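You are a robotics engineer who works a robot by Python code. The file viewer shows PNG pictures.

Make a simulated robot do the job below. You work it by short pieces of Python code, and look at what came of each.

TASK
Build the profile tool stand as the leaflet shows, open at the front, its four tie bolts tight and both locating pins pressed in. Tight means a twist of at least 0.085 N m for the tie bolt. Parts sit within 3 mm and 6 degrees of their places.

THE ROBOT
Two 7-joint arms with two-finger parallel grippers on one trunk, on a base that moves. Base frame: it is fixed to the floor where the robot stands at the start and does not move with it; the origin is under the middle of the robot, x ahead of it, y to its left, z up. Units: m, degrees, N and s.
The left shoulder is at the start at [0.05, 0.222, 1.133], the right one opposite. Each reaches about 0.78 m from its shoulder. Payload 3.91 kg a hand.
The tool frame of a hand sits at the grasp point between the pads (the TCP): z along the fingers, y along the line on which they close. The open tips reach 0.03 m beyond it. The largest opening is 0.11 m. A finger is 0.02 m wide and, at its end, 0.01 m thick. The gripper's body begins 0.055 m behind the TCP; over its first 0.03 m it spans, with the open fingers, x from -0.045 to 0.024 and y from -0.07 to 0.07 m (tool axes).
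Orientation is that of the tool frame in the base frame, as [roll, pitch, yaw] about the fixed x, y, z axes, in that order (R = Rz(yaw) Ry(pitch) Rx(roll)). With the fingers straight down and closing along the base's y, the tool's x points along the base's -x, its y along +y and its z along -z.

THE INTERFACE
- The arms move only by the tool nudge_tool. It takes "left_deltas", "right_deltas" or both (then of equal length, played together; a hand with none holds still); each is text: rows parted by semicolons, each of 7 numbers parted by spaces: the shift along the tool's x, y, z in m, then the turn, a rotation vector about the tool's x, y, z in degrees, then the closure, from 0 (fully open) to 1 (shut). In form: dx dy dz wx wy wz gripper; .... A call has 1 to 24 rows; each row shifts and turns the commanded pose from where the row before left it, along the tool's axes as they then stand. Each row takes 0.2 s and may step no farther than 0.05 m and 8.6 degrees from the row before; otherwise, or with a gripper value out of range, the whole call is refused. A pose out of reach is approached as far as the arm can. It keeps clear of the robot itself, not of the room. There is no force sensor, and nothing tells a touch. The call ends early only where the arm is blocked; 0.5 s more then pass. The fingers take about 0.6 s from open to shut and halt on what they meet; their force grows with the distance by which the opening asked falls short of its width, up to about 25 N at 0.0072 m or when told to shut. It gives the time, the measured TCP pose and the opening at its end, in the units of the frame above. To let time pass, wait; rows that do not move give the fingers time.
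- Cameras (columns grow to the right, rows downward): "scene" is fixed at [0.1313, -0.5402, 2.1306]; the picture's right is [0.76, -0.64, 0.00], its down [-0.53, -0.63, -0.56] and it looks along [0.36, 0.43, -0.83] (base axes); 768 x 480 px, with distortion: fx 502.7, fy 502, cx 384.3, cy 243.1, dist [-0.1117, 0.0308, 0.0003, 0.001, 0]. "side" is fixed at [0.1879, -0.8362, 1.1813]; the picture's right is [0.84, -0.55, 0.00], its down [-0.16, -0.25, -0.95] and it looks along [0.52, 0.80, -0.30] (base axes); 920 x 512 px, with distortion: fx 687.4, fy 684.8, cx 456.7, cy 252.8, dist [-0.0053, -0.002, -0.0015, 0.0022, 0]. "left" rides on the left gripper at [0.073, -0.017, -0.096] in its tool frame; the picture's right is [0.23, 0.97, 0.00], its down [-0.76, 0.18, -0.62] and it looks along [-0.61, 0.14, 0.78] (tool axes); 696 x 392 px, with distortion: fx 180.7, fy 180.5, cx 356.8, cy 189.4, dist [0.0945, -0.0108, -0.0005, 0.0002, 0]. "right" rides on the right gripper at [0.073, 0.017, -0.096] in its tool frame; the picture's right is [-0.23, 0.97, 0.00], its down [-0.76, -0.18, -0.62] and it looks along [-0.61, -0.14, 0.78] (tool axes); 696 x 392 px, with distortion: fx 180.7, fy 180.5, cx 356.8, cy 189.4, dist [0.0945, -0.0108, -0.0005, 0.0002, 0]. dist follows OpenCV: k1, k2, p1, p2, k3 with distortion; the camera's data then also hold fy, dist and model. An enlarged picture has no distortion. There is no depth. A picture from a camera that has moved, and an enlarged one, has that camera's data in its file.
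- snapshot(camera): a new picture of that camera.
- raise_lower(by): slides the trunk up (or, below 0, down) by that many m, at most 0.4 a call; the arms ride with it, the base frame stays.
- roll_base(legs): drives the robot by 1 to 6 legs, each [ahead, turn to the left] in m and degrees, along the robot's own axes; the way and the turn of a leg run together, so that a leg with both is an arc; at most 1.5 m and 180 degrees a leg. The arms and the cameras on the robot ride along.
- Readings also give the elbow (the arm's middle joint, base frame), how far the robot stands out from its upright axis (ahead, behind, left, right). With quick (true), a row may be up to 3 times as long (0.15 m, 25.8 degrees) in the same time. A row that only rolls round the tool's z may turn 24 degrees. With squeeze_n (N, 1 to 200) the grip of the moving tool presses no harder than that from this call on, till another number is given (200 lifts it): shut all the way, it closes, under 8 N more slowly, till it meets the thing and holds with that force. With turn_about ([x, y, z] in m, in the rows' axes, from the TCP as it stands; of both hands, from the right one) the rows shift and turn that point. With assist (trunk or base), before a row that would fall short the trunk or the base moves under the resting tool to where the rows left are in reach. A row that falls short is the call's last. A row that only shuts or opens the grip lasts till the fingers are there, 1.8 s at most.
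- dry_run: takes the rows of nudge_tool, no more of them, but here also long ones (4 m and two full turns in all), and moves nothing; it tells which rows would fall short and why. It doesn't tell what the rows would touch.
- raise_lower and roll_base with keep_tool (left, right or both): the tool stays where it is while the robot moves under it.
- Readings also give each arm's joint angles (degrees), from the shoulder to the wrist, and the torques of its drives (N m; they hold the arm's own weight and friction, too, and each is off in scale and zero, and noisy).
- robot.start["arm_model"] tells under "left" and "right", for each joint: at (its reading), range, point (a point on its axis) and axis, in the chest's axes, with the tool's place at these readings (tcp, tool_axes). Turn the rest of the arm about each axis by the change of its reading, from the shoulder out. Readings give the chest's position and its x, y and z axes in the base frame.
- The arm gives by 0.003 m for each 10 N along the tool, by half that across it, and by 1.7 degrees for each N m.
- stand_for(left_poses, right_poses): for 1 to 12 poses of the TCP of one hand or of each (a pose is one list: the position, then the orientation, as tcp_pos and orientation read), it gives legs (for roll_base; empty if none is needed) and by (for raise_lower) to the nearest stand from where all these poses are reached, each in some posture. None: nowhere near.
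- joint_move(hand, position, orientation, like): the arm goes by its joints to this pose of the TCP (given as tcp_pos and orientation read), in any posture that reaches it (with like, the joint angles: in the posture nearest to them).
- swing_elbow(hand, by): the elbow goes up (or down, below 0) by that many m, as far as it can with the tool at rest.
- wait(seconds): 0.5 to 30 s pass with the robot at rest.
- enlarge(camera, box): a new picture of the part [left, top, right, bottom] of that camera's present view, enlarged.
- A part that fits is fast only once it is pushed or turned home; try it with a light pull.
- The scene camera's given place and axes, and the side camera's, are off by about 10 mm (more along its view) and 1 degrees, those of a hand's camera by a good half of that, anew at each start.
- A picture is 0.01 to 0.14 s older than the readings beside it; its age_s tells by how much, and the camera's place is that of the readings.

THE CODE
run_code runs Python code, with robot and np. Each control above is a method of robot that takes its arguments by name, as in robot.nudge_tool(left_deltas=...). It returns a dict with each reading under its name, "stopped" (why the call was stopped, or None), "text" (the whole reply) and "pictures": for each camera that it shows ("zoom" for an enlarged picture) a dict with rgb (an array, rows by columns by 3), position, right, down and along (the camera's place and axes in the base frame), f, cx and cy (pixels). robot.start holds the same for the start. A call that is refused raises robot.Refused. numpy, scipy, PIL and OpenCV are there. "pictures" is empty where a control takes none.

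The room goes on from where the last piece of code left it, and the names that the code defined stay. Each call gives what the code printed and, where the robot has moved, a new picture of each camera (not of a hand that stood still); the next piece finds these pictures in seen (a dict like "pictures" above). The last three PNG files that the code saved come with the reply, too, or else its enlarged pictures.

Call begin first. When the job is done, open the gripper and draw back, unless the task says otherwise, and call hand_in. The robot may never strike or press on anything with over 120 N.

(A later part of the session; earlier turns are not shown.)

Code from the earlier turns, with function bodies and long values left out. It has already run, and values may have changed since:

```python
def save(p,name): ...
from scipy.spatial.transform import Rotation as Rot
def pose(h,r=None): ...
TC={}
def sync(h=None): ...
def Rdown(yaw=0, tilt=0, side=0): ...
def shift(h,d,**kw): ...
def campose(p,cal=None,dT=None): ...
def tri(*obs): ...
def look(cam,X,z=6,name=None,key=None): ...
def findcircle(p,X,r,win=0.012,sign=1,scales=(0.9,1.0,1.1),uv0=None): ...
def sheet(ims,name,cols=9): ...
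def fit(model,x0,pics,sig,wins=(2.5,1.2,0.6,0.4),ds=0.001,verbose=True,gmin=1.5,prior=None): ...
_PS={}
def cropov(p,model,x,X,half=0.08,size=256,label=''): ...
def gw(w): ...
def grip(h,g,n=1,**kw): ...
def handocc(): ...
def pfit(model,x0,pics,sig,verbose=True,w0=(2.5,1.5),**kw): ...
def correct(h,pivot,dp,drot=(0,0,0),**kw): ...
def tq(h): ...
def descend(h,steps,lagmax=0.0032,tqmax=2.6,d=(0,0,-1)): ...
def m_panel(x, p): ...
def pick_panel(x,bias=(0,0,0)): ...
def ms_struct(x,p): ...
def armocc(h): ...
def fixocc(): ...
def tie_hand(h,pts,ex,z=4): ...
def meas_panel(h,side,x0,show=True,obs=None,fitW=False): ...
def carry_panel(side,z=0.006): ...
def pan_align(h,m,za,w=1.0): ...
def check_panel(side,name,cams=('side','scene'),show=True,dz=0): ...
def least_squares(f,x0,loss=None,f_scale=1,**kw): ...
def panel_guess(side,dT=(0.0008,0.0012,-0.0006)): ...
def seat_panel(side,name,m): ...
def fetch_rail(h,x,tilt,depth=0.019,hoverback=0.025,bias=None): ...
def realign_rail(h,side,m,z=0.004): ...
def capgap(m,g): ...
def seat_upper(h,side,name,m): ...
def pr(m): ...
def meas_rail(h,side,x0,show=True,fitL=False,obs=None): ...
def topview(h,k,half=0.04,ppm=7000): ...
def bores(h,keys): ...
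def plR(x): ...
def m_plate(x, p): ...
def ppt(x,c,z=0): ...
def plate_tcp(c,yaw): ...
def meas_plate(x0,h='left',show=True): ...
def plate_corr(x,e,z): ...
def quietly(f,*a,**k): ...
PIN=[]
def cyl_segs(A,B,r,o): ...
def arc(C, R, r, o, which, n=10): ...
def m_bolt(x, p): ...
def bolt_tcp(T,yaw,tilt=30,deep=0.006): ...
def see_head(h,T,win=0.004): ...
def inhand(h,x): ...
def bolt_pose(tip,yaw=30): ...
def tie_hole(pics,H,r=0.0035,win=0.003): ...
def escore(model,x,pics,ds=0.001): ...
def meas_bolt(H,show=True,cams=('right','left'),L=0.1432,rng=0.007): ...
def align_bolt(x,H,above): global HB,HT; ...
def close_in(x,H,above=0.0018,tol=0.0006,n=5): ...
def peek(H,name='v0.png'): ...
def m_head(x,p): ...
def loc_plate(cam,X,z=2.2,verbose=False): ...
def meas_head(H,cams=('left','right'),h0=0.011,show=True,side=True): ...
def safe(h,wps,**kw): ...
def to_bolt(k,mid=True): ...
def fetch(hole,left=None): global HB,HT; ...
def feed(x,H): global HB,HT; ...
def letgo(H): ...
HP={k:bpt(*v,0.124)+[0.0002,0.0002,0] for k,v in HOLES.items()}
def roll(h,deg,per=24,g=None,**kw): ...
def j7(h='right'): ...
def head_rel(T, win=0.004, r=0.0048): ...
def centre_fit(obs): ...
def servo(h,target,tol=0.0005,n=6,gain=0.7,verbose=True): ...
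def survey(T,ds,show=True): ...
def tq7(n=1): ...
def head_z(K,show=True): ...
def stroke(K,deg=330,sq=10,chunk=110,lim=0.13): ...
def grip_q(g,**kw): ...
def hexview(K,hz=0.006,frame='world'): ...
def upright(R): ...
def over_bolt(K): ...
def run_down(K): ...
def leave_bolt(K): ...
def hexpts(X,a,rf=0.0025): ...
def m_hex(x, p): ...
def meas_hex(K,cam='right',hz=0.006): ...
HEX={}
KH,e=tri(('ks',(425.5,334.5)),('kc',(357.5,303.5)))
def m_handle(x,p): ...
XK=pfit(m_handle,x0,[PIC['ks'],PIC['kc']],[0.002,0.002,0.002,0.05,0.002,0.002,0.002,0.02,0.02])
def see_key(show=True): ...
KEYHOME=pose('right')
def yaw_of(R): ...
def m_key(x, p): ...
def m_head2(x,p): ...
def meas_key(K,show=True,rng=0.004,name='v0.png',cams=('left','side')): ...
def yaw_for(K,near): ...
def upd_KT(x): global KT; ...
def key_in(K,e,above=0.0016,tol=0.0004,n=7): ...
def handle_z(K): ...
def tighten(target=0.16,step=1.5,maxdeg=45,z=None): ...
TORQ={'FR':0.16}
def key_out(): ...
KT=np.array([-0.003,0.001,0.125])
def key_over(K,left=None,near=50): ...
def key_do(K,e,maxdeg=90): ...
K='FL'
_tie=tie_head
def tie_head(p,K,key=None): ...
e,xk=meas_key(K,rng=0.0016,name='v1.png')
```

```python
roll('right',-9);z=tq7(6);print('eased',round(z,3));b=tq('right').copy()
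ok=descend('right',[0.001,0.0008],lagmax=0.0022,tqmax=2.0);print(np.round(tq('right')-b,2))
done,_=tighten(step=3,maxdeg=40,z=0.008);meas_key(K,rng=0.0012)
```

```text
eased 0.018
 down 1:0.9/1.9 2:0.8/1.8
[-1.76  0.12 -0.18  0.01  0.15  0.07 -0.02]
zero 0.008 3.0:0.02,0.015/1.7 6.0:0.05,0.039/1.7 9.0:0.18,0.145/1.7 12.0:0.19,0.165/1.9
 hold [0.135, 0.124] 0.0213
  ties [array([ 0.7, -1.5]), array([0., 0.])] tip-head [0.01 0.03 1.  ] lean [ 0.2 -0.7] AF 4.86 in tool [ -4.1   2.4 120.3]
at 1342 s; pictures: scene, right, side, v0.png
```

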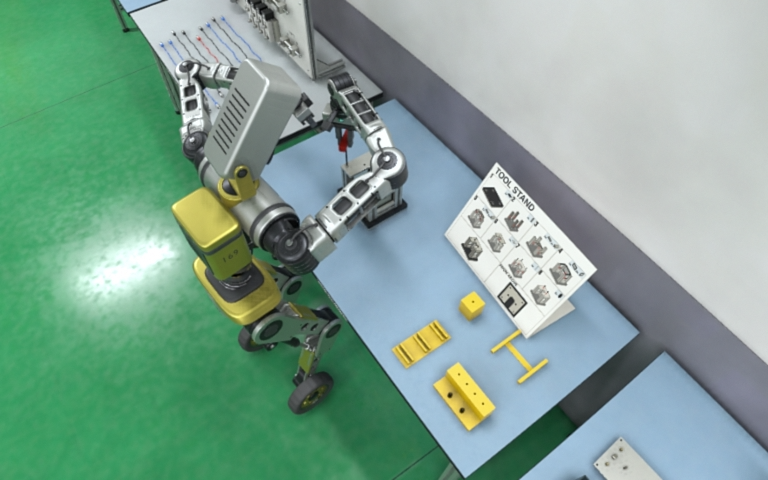

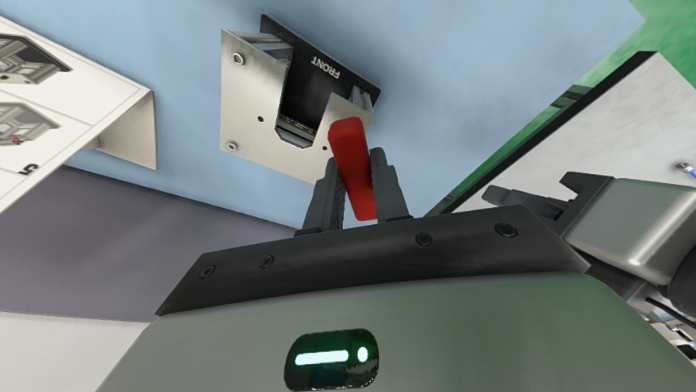

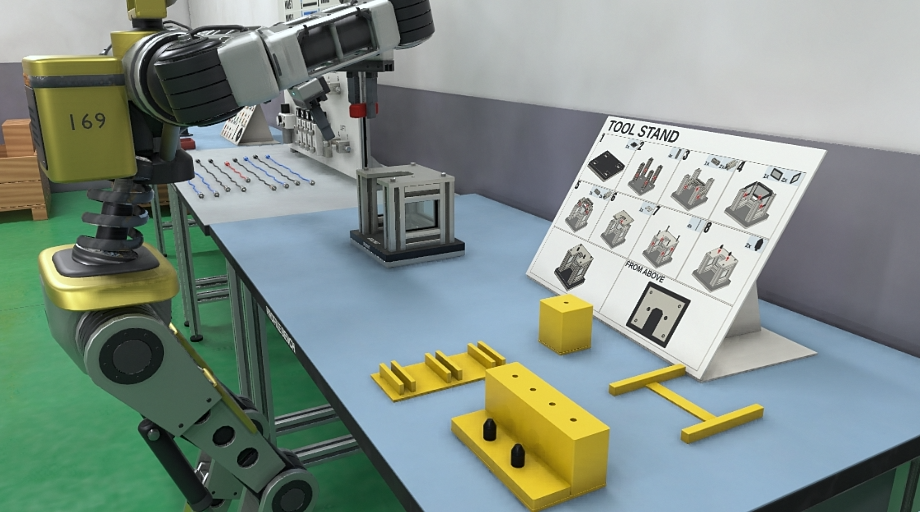

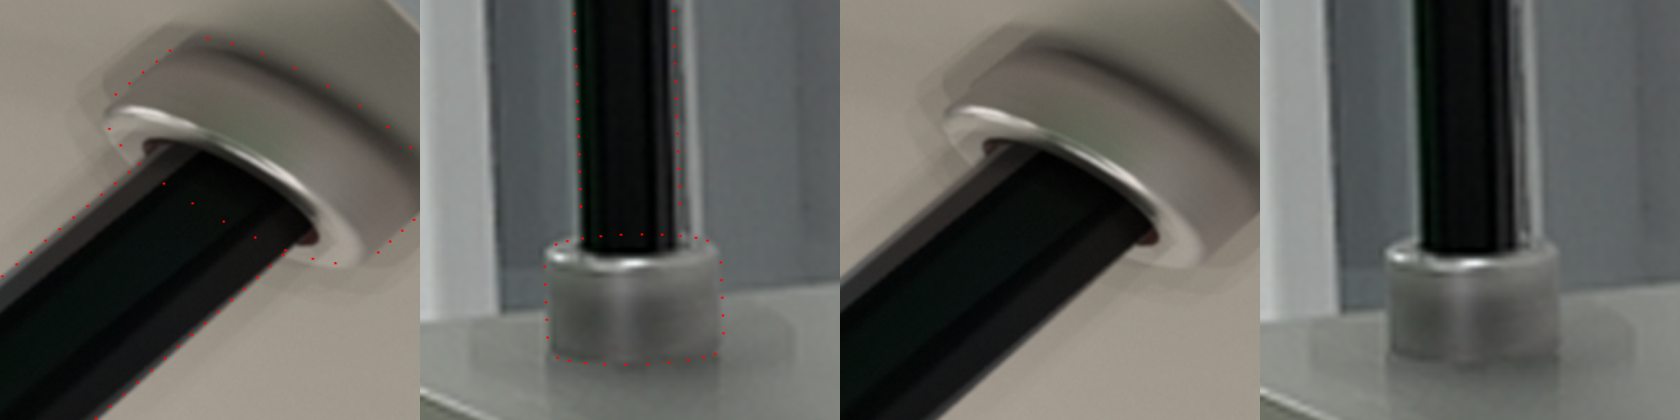

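```python
done,_=tighten(target=0.19,step=3,maxdeg=9,z=0.008);z7=0.008
key_out()
K='BR';R=Rdown(yaw_for(K,50),0);safe('right',[(HP[K]+[0,0,0.031]-R.apply(KT),R)],step=0.02)
safe('left',[(np.array([0.78,0.41,1.02]),Rdown(-30,25))])
R=Rdown(yaw_for(K,50),0);T=HP[K]+[0,0,0.006];sync('right')
safe('right',[(T+[0,0,0.008]-R.apply(KT),R)],step=0.01,ang=7)
e,xk=meas_key(K,name='v1.png');upd_KT(xk)
w=np.degrees(np.cross(np.r_[xk[4:6],1],[0,0,1]))*0.6;B=TC['right'][0]+TC['right'][1].apply(KT)
correct('right',B,-e+[0,0,0.0035],w,step=0.003,quiet=True)
e,xk=meas_key(K,rng=0.0024);e=key_in(K,e,above=0.0026,tol=0.00045,n=4)
```

```text
zero 0.008 3.0:0.15,0.149/0.2 6.0:0.19,0.169/0.3 9.0:0.18,0.192/0.4
 hold [0.167, 0.16] 0.0213
 after easing 0.009
 down 3:1.1/2.0 8:-0.0/1.2 28:-0.6/0.8
  ties [array([ 1.1, -2. ]), array([0., 0.])] tip-head [-2.12  0.12  8.7 ] lean [ 0.6 -0.2] AF 4.69 in tool [ -2.5   1.2 123.4]
  ties [array([ 1. , -0.9]), array([0., 0.])] tip-head [0.36 0.07 2.18] lean [-0.2 -0.1] AF 4.68 in tool [ -2.    2.4 124.8]
at 1359 s; pictures: scene, right, left, side, v1.png, v0.png
```

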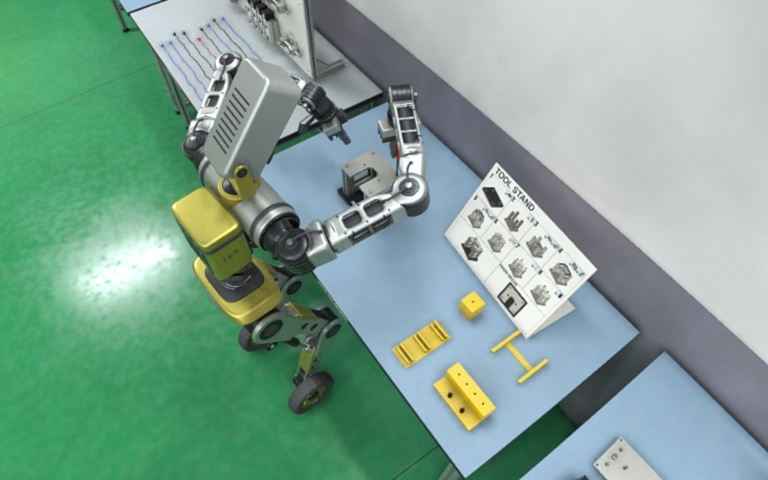

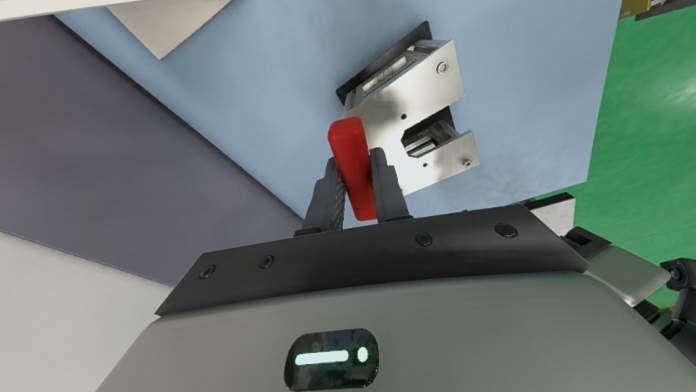

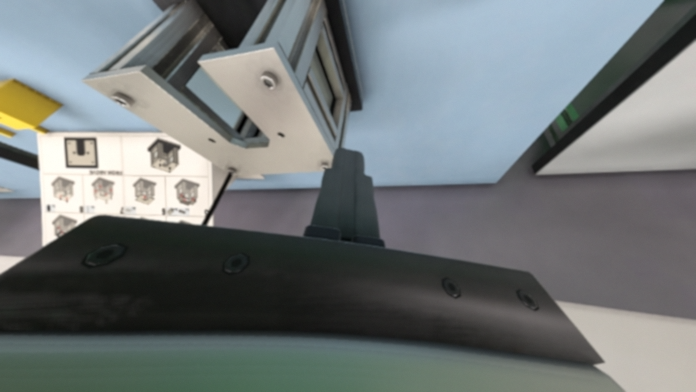

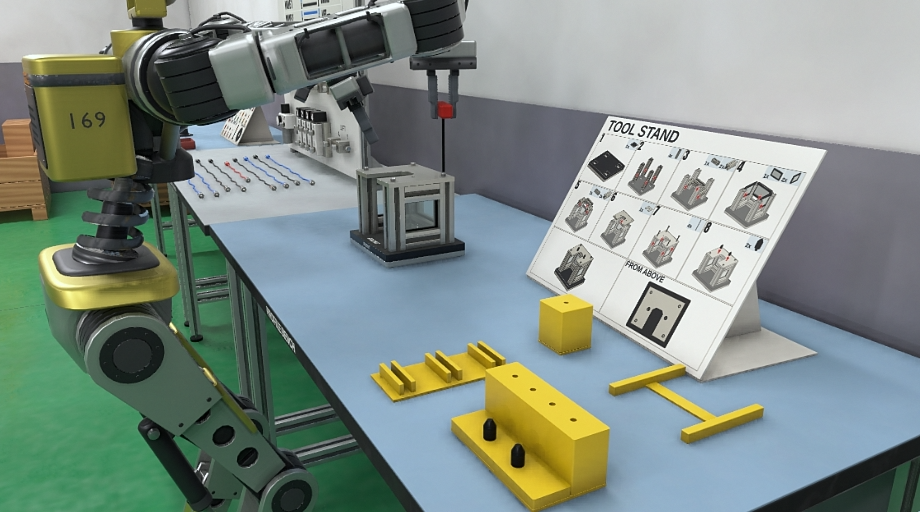

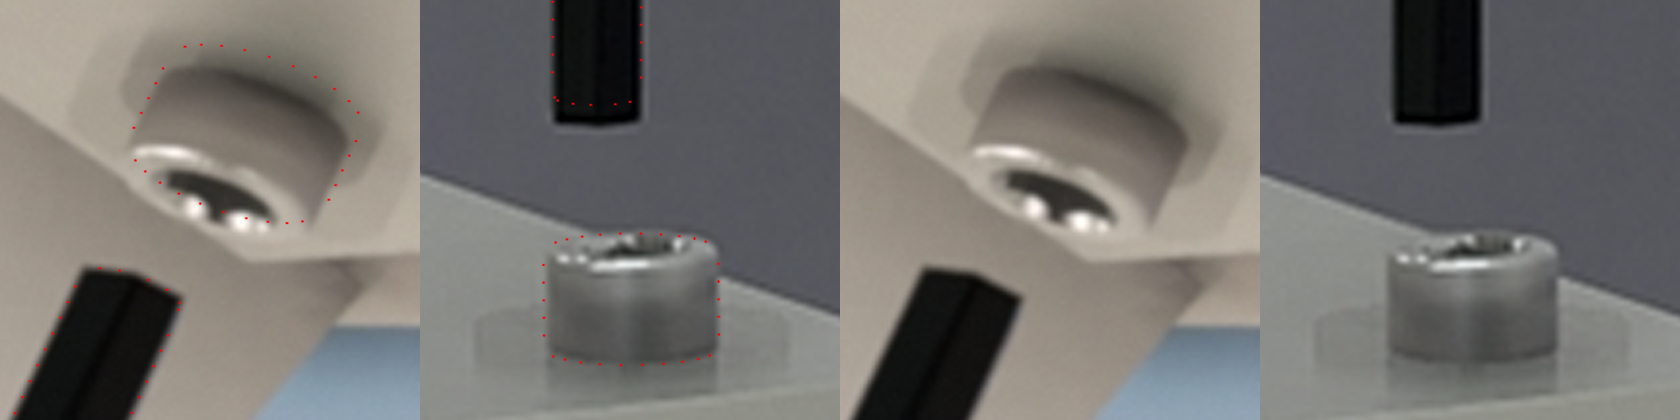

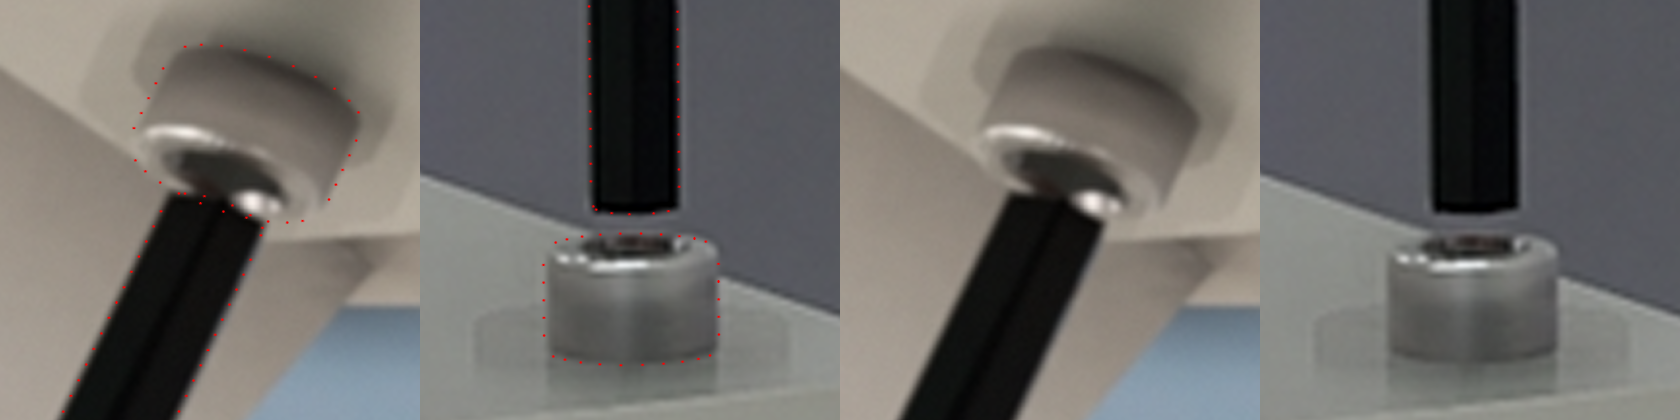

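```python
TORQ['FL']=0.16
ok=key_do(K,e)
```

```text
down 2:-0.0/0.6 3:0.8/1.1 5:-1.0/0.3 6:0.2/0.7
depth by reading 3.12 [-0.03  0.26  0.08  0.04 -0.03  0.16  0.  ]
zero 0.012 3.0:0.04,0.015/0.5 6.0:0.03,0.008/0.5 9.0:0.10,0.048/0.8 12.0:0.10,0.088/0.3 15.0:0.14,0.118/0.4 18.0:0.11,0.112/0.8 21.0:0.18,0.128/0.8 24.0:0.13,0.128/1.1 27.0:0.19,0.148/1.2 30.0:0.14,0.145/1.4 33.0:0.19,0.162/1.5
 hold [0.136, 0.138] 0.0213
32.3
  ties [array([ 1. , -0.8]), array([0., 0.])] tip-head [0.1  0.01 1.  ] lean [ 0.2 -0.5] AF 4.64 in tool [ -2.3   2.7 121.6]
at 1383 s; pictures: scene, right, side, v0.png
```

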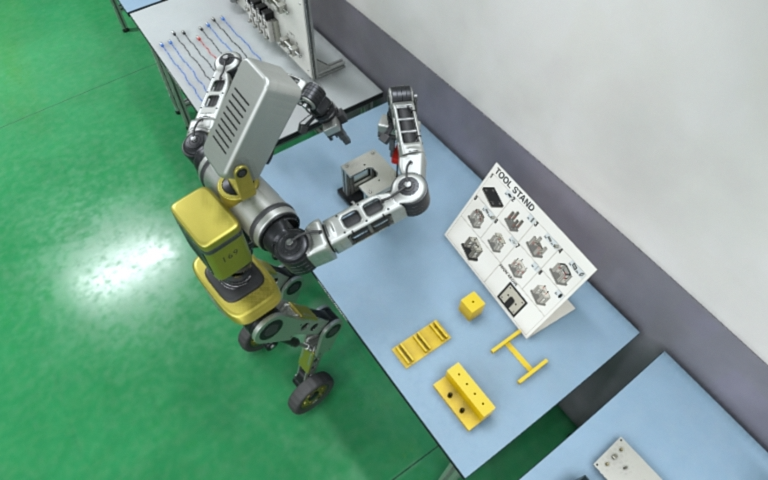

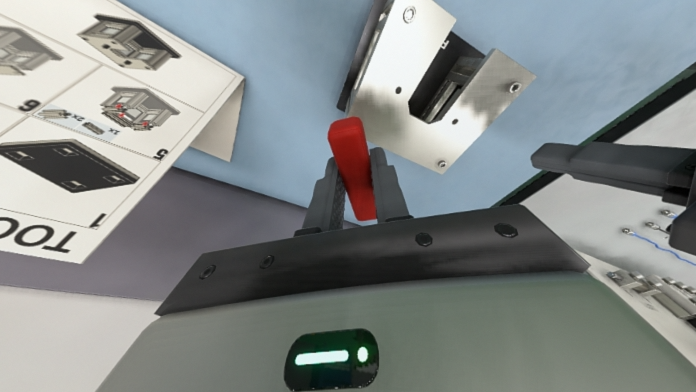

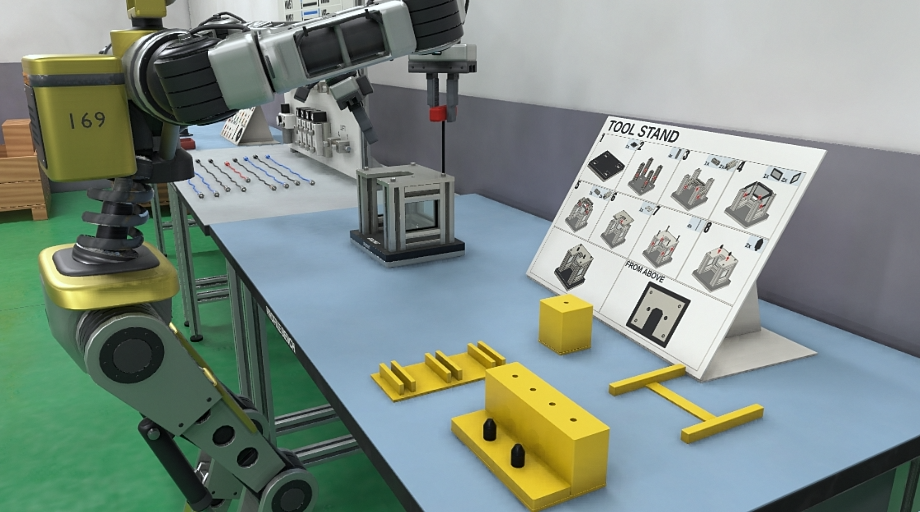

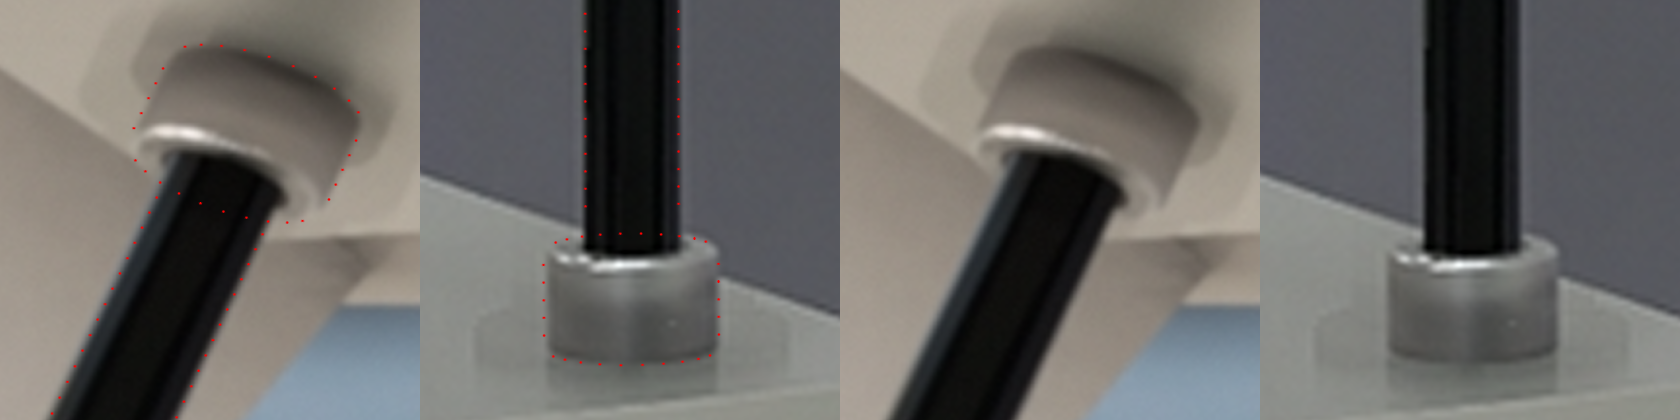

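```python
done,_=tighten(target=0.19,step=3,maxdeg=9,z=0.012);z7=0.012
key_out()
HEX0=dict(HEX);HEX['FR']=(HEX0['FR']-37)%60;HEX['BL']=(HEX0['BL']-40)%60
def key_over(K,left=None,near=50):
    R=Rdown(yaw_for(K,near),0);T=HP[K]+[0,0,0.006];sync('right')
    if left is not None and left[0][1]>0.5: safe('left',[left])
    safe('right',[(T+[0,0,0.025]-R.apply(KT),R),(T+[0,0,0.008]-R.apply(KT),R)],step=0.02,ang=7)
    if left is not None and left[0][1]<=0.5: safe('left',[left])
    e,xk=meas_key(K,name='v1.png');upd_KT(xk)
    w=np.degrees(np.cross(np.r_[xk[4:6],1],[0,0,1]))*0.6;B=TC['right'][0]+TC['right'][1].apply(KT)
    correct('right',B,-e+[0,0,0.0038],w,step=0.003,quiet=True)
    e,xk=meas_key(K,rng=0.0024);return key_in(K,e,above=0.0026,tol=0.00045,n=5)
KT=np.array([-0.003,0.002,0.1245])
K='FR';e=key_over(K,near=70)
```

```text
zero 0.012 3.0:0.20,0.165/1.1 6.0:0.21,0.178/1.1 9.0:0.18,0.151/1.1
 hold [0.168, 0.178] 0.0213
 after easing 0.005
 down 3:1.2/1.3 8:-0.2/1.4 28:-0.3/0.6
  ties [array([ 1.2, -1.4]), array([0., 0.])] tip-head [1.09 1.72 9.08] lean [0.2 0.1] AF 4.75 in tool [ -3.6   1.  124.9]
  ties [array([ 1.2, -0.8]), array([0., 0.])] tip-head [-0.09  0.45  3.62] lean [ 0.3 -0. ] AF 4.75 in tool [ -4.7   1.6 123.9]
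  ties [array([ 1.1, -0.9]), array([0., 0.])] tip-head [-0.2   0.21  2.88] lean [ 0.3 -0. ] AF 4.75 in tool [ -4.5   1.9 124.6]
at 1399 s; pictures: scene, right, side, v1.png, v0.png
```

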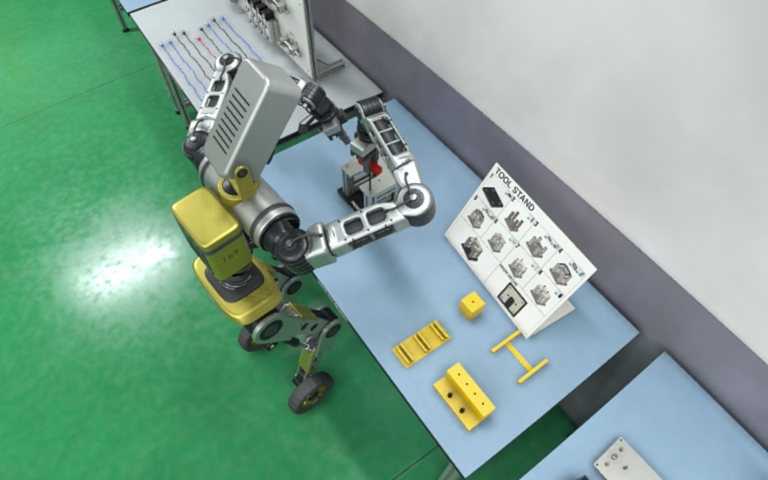

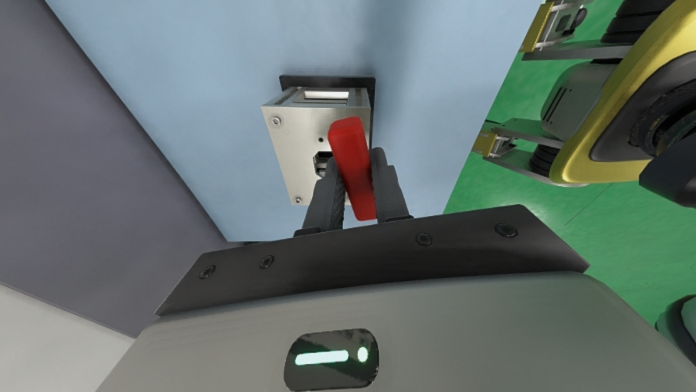

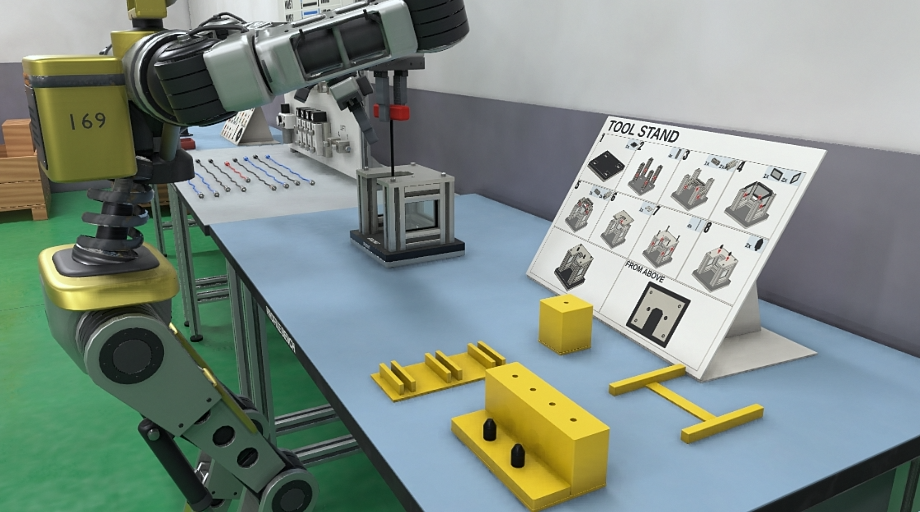

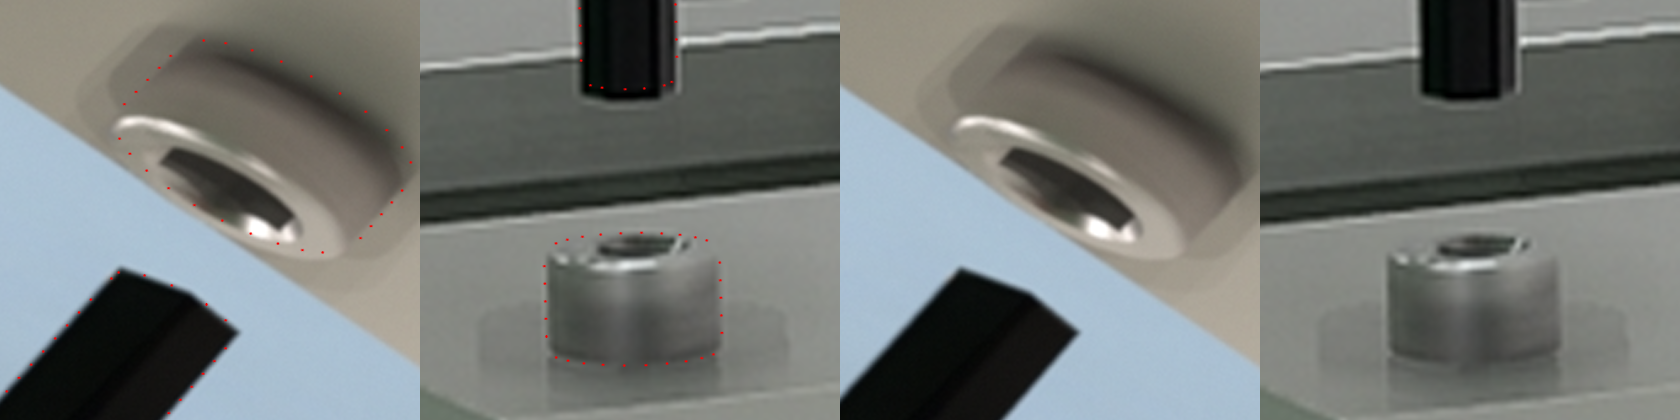

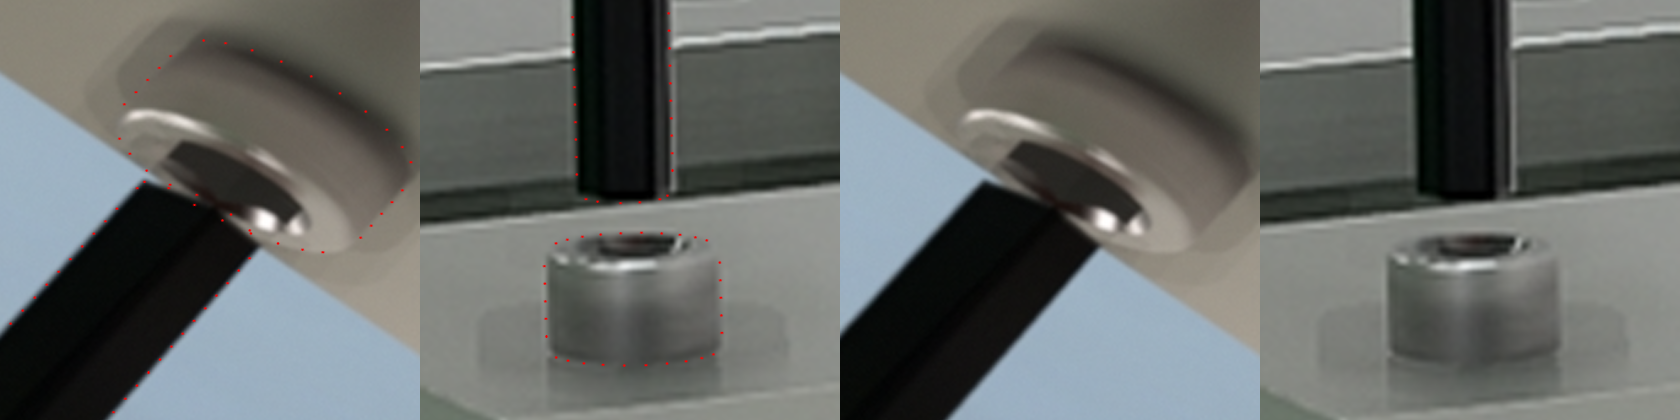

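```python
TORQ['BR']=0.17
ok=key_do(K,e,maxdeg=45)
```

```text
down 3:0.1/0.7 4:-1.3/0.5 5:0.3/0.4 6:0.8/0.2
depth by reading 3.12 [-0.2  -0.24 -0.11 -0.01 -0.01 -0.16  0.  ]
zero 0.013 3.0:0.02,-0.003/0.3 6.0:0.04,0.017/0.3 9.0:0.10,0.067/1.4 12.0:0.22,0.137/0.7 15.0:0.22,0.160/1.2 18.0:0.19,0.160/1.5 21.0:0.23,0.187/1.7
 hold [0.159, 0.152] 0.0213
20.4
  ties [array([ 1.1, -1.7]), array([0., 0.])] tip-head [ 0.03 -0.27  1.  ] lean [ 0.3 -0.4] AF 4.78 in tool [ -3.6   0.9 120.9]
at 1418 s; pictures: scene, right, side, v0.png
```

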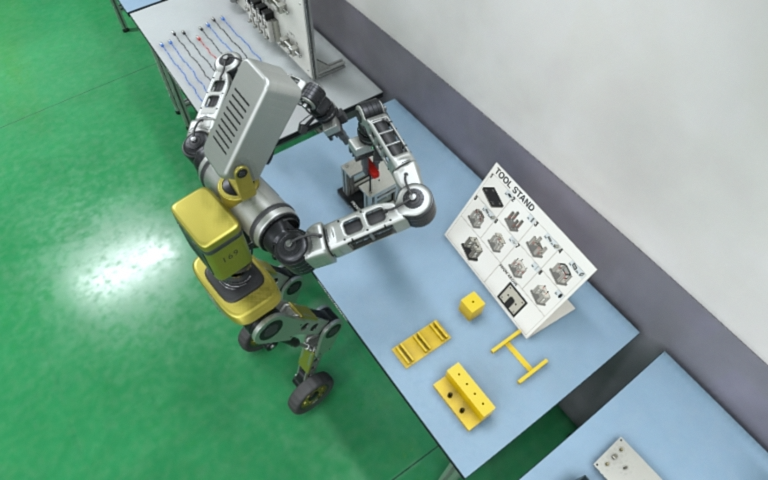

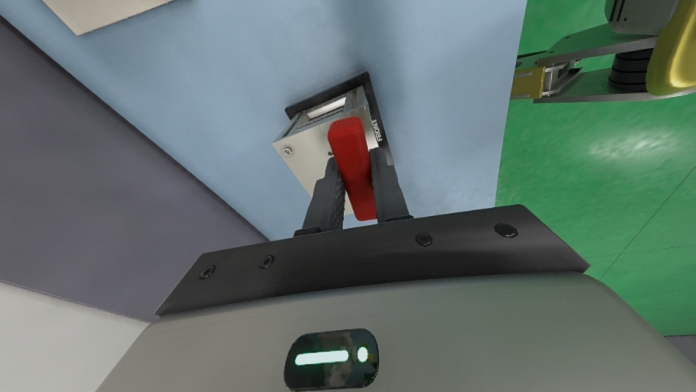

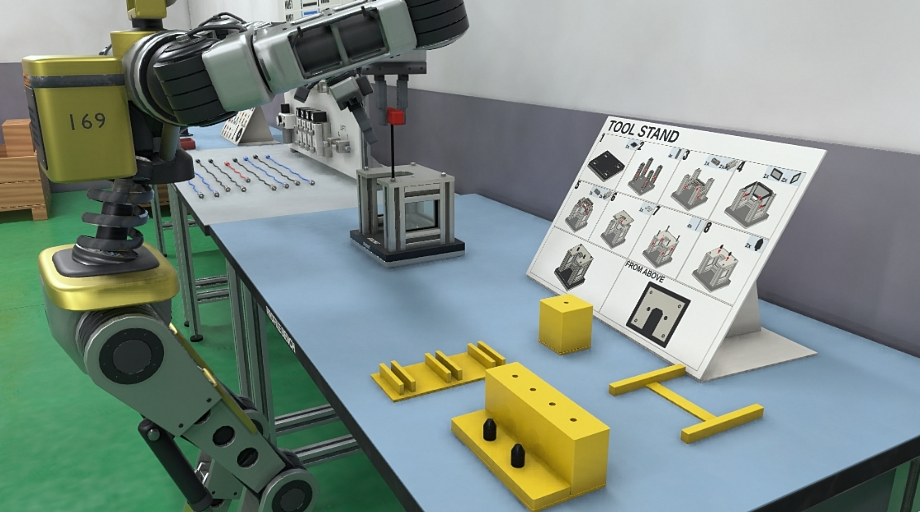

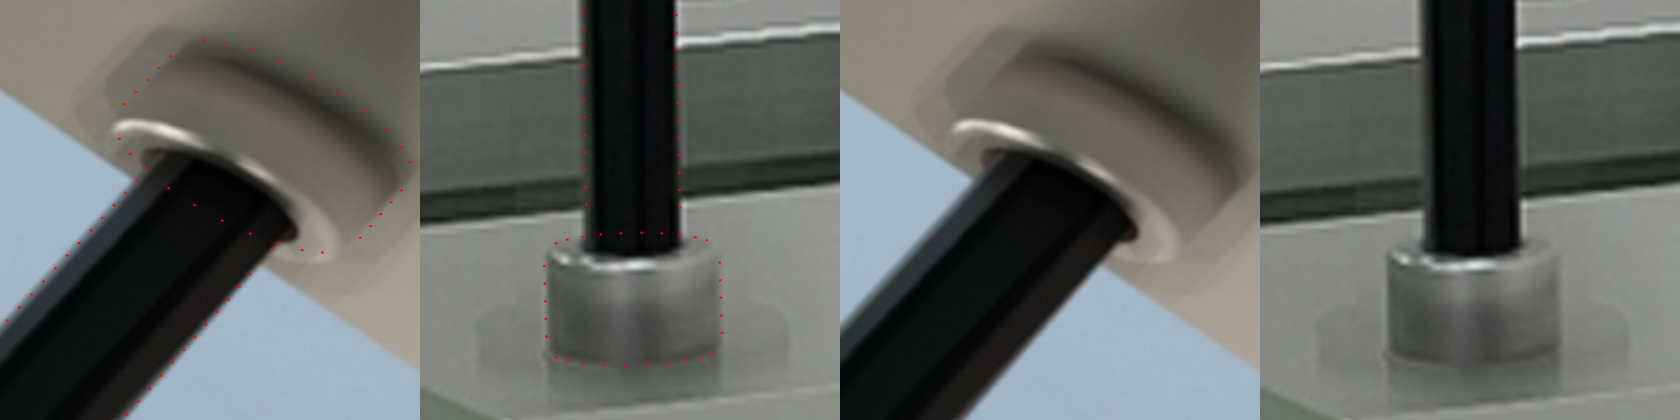

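```python
z7=0.013;key_out();sync('right')
t0=TC['right'][0];RKH=Rdown(-94.7,0)
safe('right',[(np.r_[t0[:2],1.125],upright(TC['right'][1])),(np.array([0.75,0.12,1.125]),Rdown(20,0)),(np.array([0.77,0.0,1.125]),Rdown(-40,0)),(np.r_[KEYHOME[0][:2],1.06],RKH),(np.r_[KEYHOME[0][:2],0.8619+0.125+0.010],RKH)],step=0.03,ang=7)
def meas_home(rng=0.004):
    t,R=pose('right');B=t+R.apply([-0.002,0.001,0.1245]);pics=[]
    for cam in('side','scene'):
        p=look(cam,KH+[0,0,0.01],6);p['occ']=[];pics.append(p)
    ax=-R.apply([0,0,1]);x0=np.r_[B,np.radians(yaw_of(R)),ax[0],ax[1],0.00238];m_key.end=B[2]>KH[2]+0.001;_PS.clear()
    if not m_key.end: x0[2]=KH[2]+0.001
    g=np.arange(-rng,rng+1e-6,0.0004);m_key.L=0.02
    best=max((escore(m_key,x0+np.r_[i,j,0,0,0,0,0],pics),i,j) for i in g for j in g);x0[:2]+=best[1:]
    m_key.L=0.04;_PS.clear()
    x=fit(m_key,x0,pics,[0.001,0.001,0.001*m_key.end,0,0.01,0.01,0],wins=(1.5,0.8,0.4),ds=0.0005,verbose=False);_PS.clear()
    print('  tip-hole',np.round((x[:3]-KH)*1000,2),'lean',np.round(np.degrees(x[4:6]),1))
    def both(y,p): return np.concatenate([m_key(y,p)[0],np.array(arc(KH,Rot.identity(),0.0035,campose(p)[0],'near')+arc(KH,Rot.identity(),0.0035,campose(p)[0],'far'))]),[]
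    sheet([cropov(p,both,x,KH+[0,0,0.006],0.016,420) for p in pics]+[cropov(p,None,x,KH+[0,0,0.006],0.016,420) for p in pics],'v0.png',4);return x[:3]-KH,x
e,xk=meas_home(0.006)
```

```text
after easing 0.004
 down 3:0.1/1.3 8:-0.6/0.4 28:-0.5/0.5
  tip-hole [3.57 2.49 9.07] lean [0.3 0.1]
at 1429 s; pictures: scene, right, side, v0.png
```

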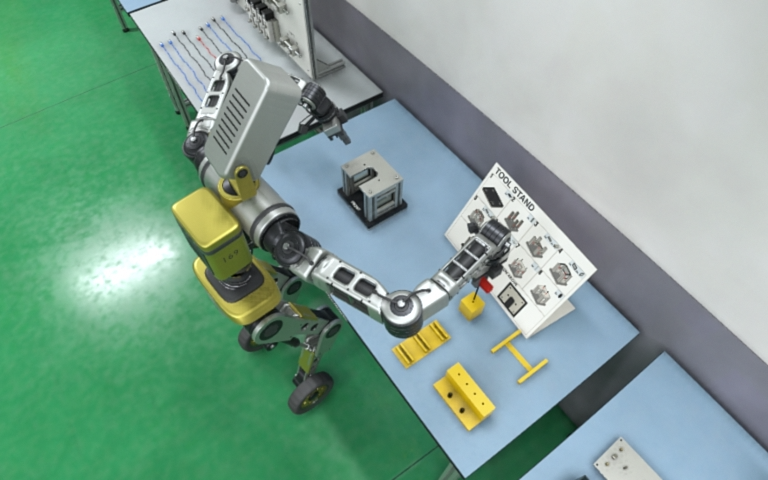

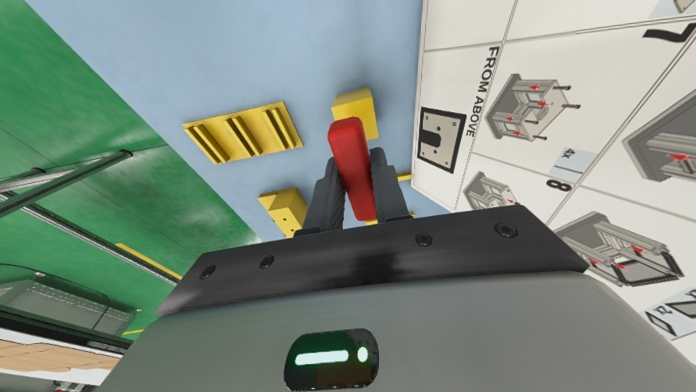

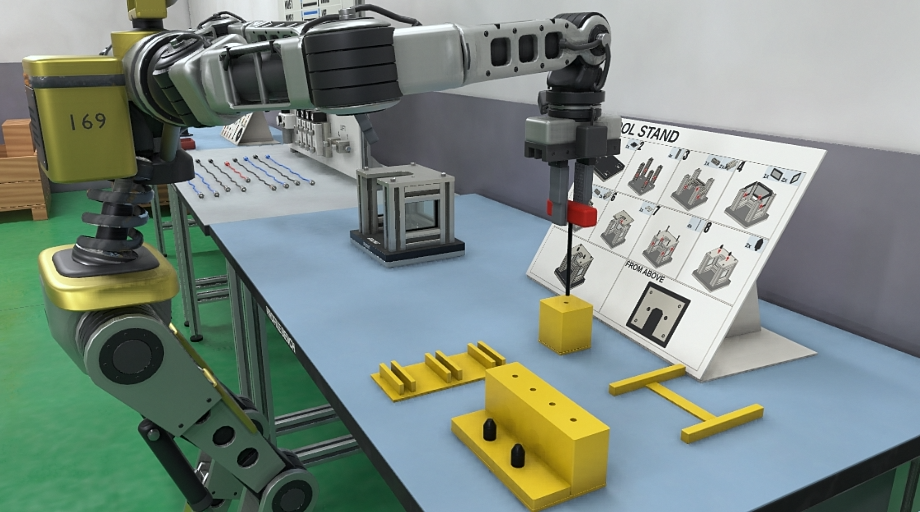

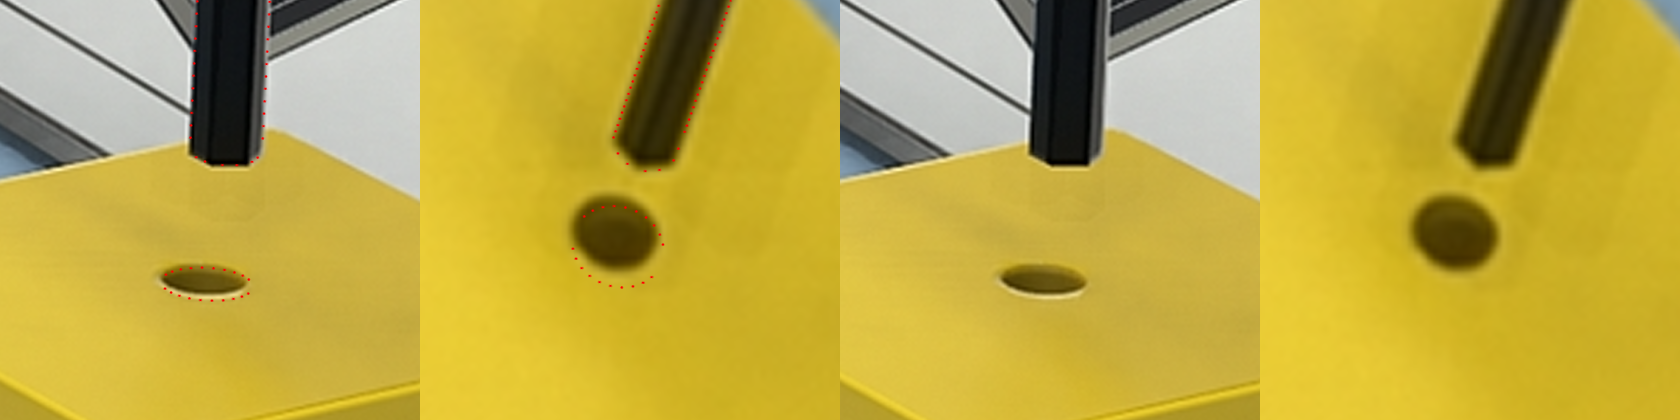

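```python
obs=[]
for cam in('side','scene'):
    p=look(cam,KH+[0,0,0.01],6);uv,sc,s,_=findcircle(p,KH,0.0033,0.003,scales=(0.95,1,1.05));obs.append((p,uv));print(uv,sc,s)
KH2,er=tri(*obs);print(KH2,er);KH=KH2
e,xk=meas_home(0.006)
for i in range(6):
    if np.linalg.norm(e[:2])<0.00035 and e[2]<0.0035: break
    g=1.0 if i==0 else 0.7
    shift('right',g*np.r_[-e[:2],0.0026-e[2]],step=0.003,quiet=True);e,xk=meas_home(0.004)
```

```text
[457.829  297.9926] 4.886492402511659 0.95
[374.4472 247.7474] 5.4215136006220375 0.95
[ 0.7546 -0.2131  0.8617] [0.07 0.07]
  tip-hole [2.91 1.43 9.22] lean [0.3 0.1]
  tip-hole [ 0.06 -0.06  3.12] lean [0.5 0.1]
at 1430 s; pictures: scene, right, side, v0.png
```

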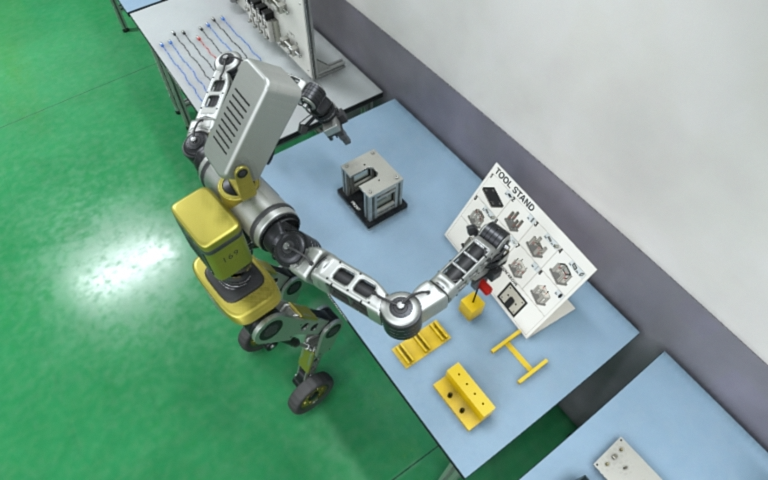

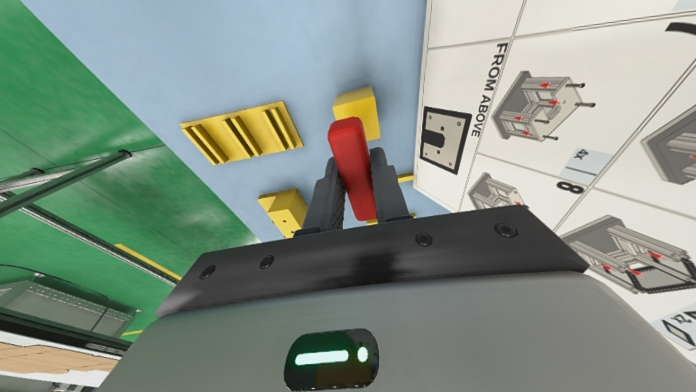

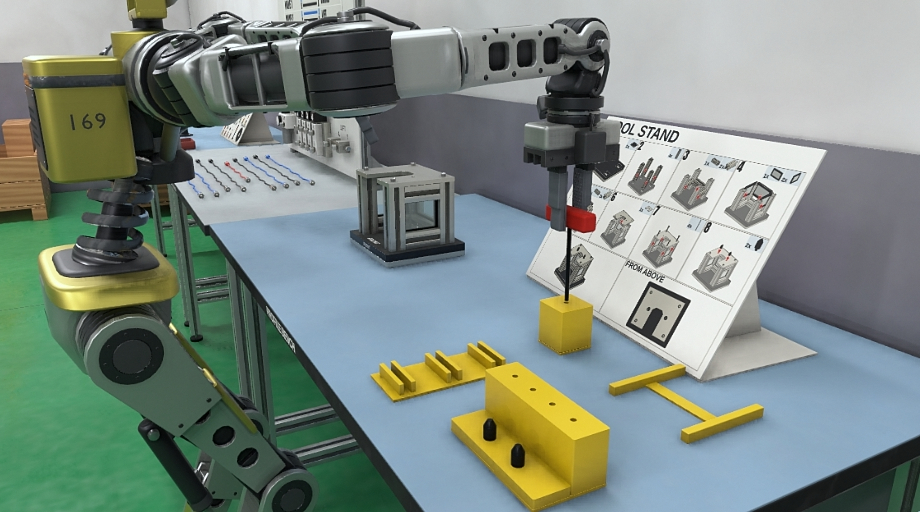

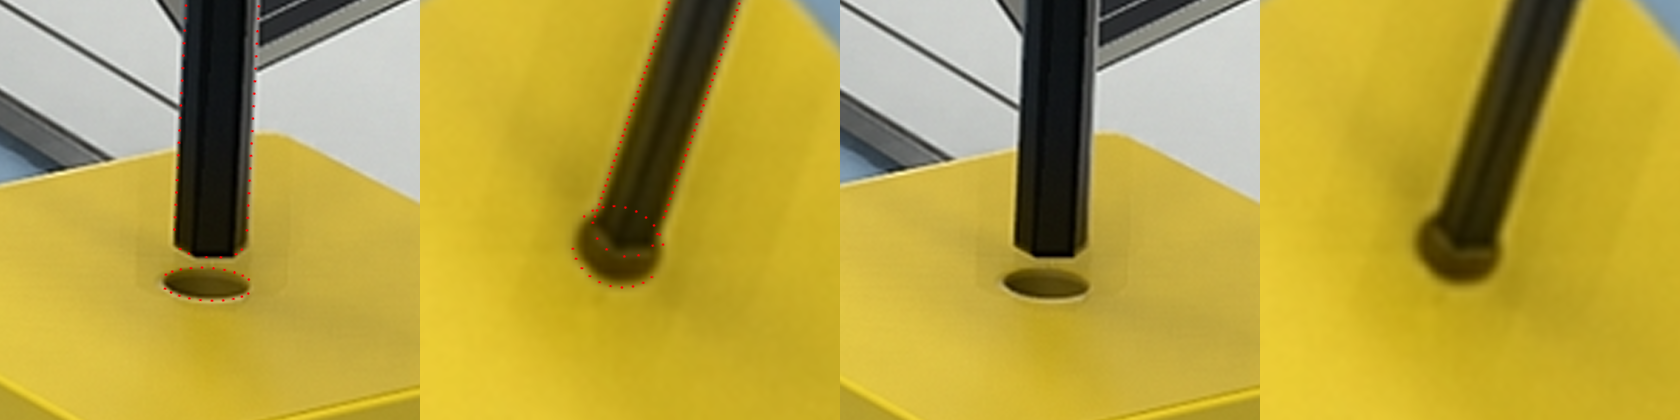

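```python
shift('right',[-0.0002,-0.0002,-0.0015],quiet=True);e,xk=meas_home(0.002)
ok=descend('right',[0.0025,0.0015,0.002,0.003],lagmax=0.002,tqmax=1.8)
e,xk=meas_home(0.002);print(pose('right')[0])
```

```text
tip-hole [ 0.12 -0.28  2.51] lean [0.3 0.1]
 down 2:-0.4/0.3 4:-0.6/0.2 6:0.2/0.2 9:0.9/0.2
  tip-hole [ 0.14 -0.53  1.  ] lean [0.4 0.1]
[ 0.7564 -0.2115  0.9804]
at 1434 s; pictures: scene, right, side, v0.png
```

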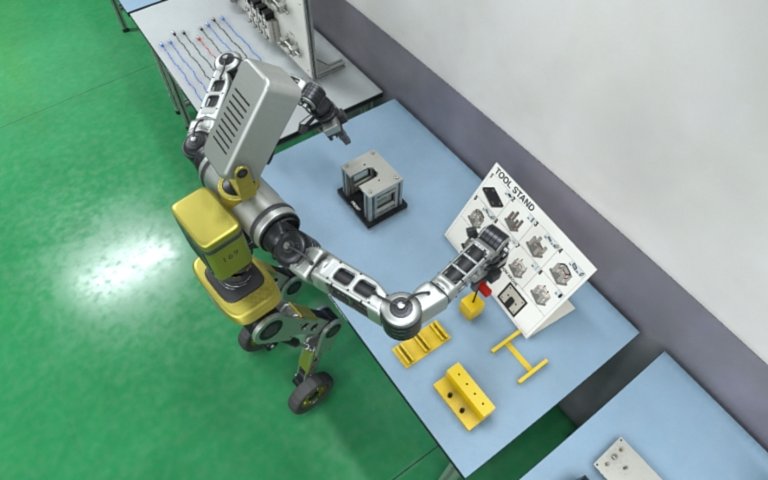

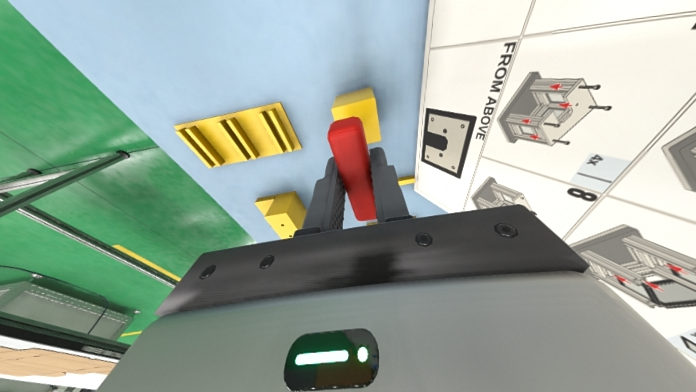

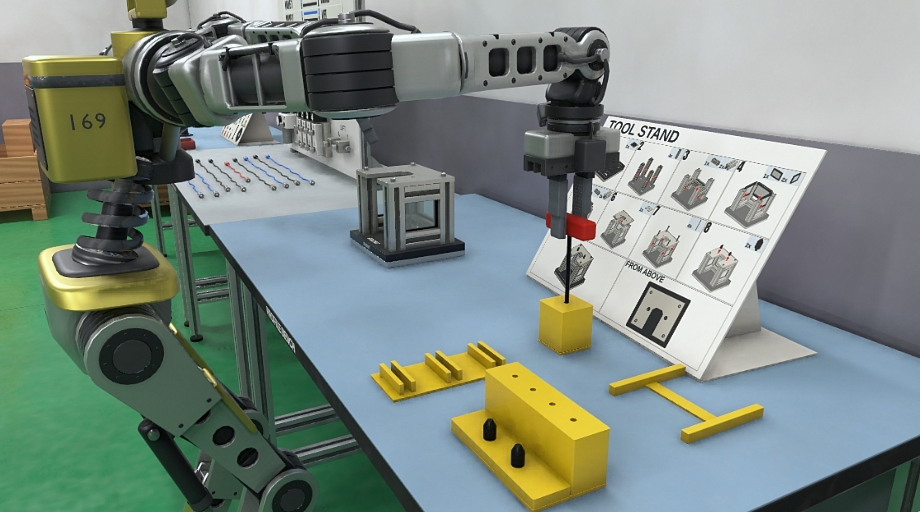

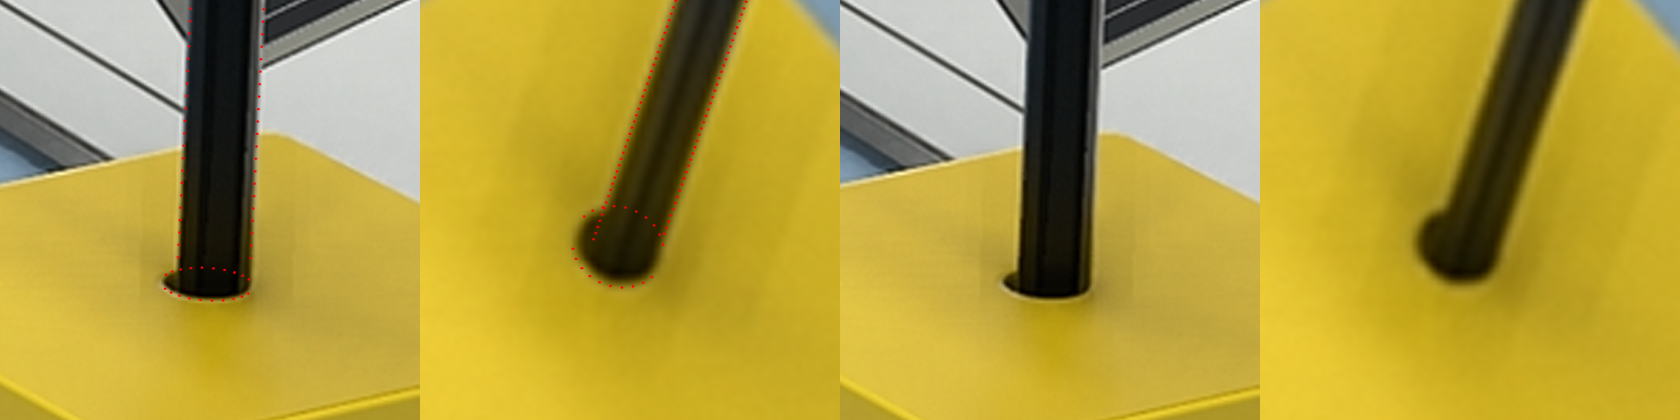

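```python
shift('right',[-0.0003,0.0004,0],quiet=True)
rem=pose('right')[0][2]-0.9312
ok=descend('right',[0.01,0.012,0.012,0.008,rem-0.042-0.002,0.002],lagmax=0.0025,tqmax=2.2)
print(pose('right')[0])
if ok:
    grip('right',gw(0.026));grip('right',gw(0.045));shift('right',[0,0,0.07],step=0.015,quiet=True)
    ps=[look('side',XK[:3]-[0,0,0.02],4),look('scene',XK[:3]-[0,0,0.02],6)]
    for p in ps:p['occ']=handocc()
    x=pfit(m_handle,XK,ps,[0.002,0.002,0.002,0.05,0,0,0,0.02,0.02]);print(np.round((x-XK)[:3]*1000,1),np.degrees((x-XK)[[3,7,8]]))
    a=look('side',PIN[0]-[0,0,0.01],6);save(a,'v1.png');save(ps[0],'v0.png')
```

```text
down 10:-0.3/0.8 22:-1.2/0.6 34:-1.5/0.5 42:-0.3/0.4 47:-1.7/0.2 49:1.1/0.2
[ 0.7544 -0.2107  0.9311]
right width 0.0264
right width 0.0455
  fit [('side', 222, 266, 0.06), ('scene', 136, 194, 0.13)]
[-0.1  0.4 -0. ] [ 0.184   0.0086 -0.0386]
at 1442 s; pictures: scene, right, side, v1.png, v0.png
```

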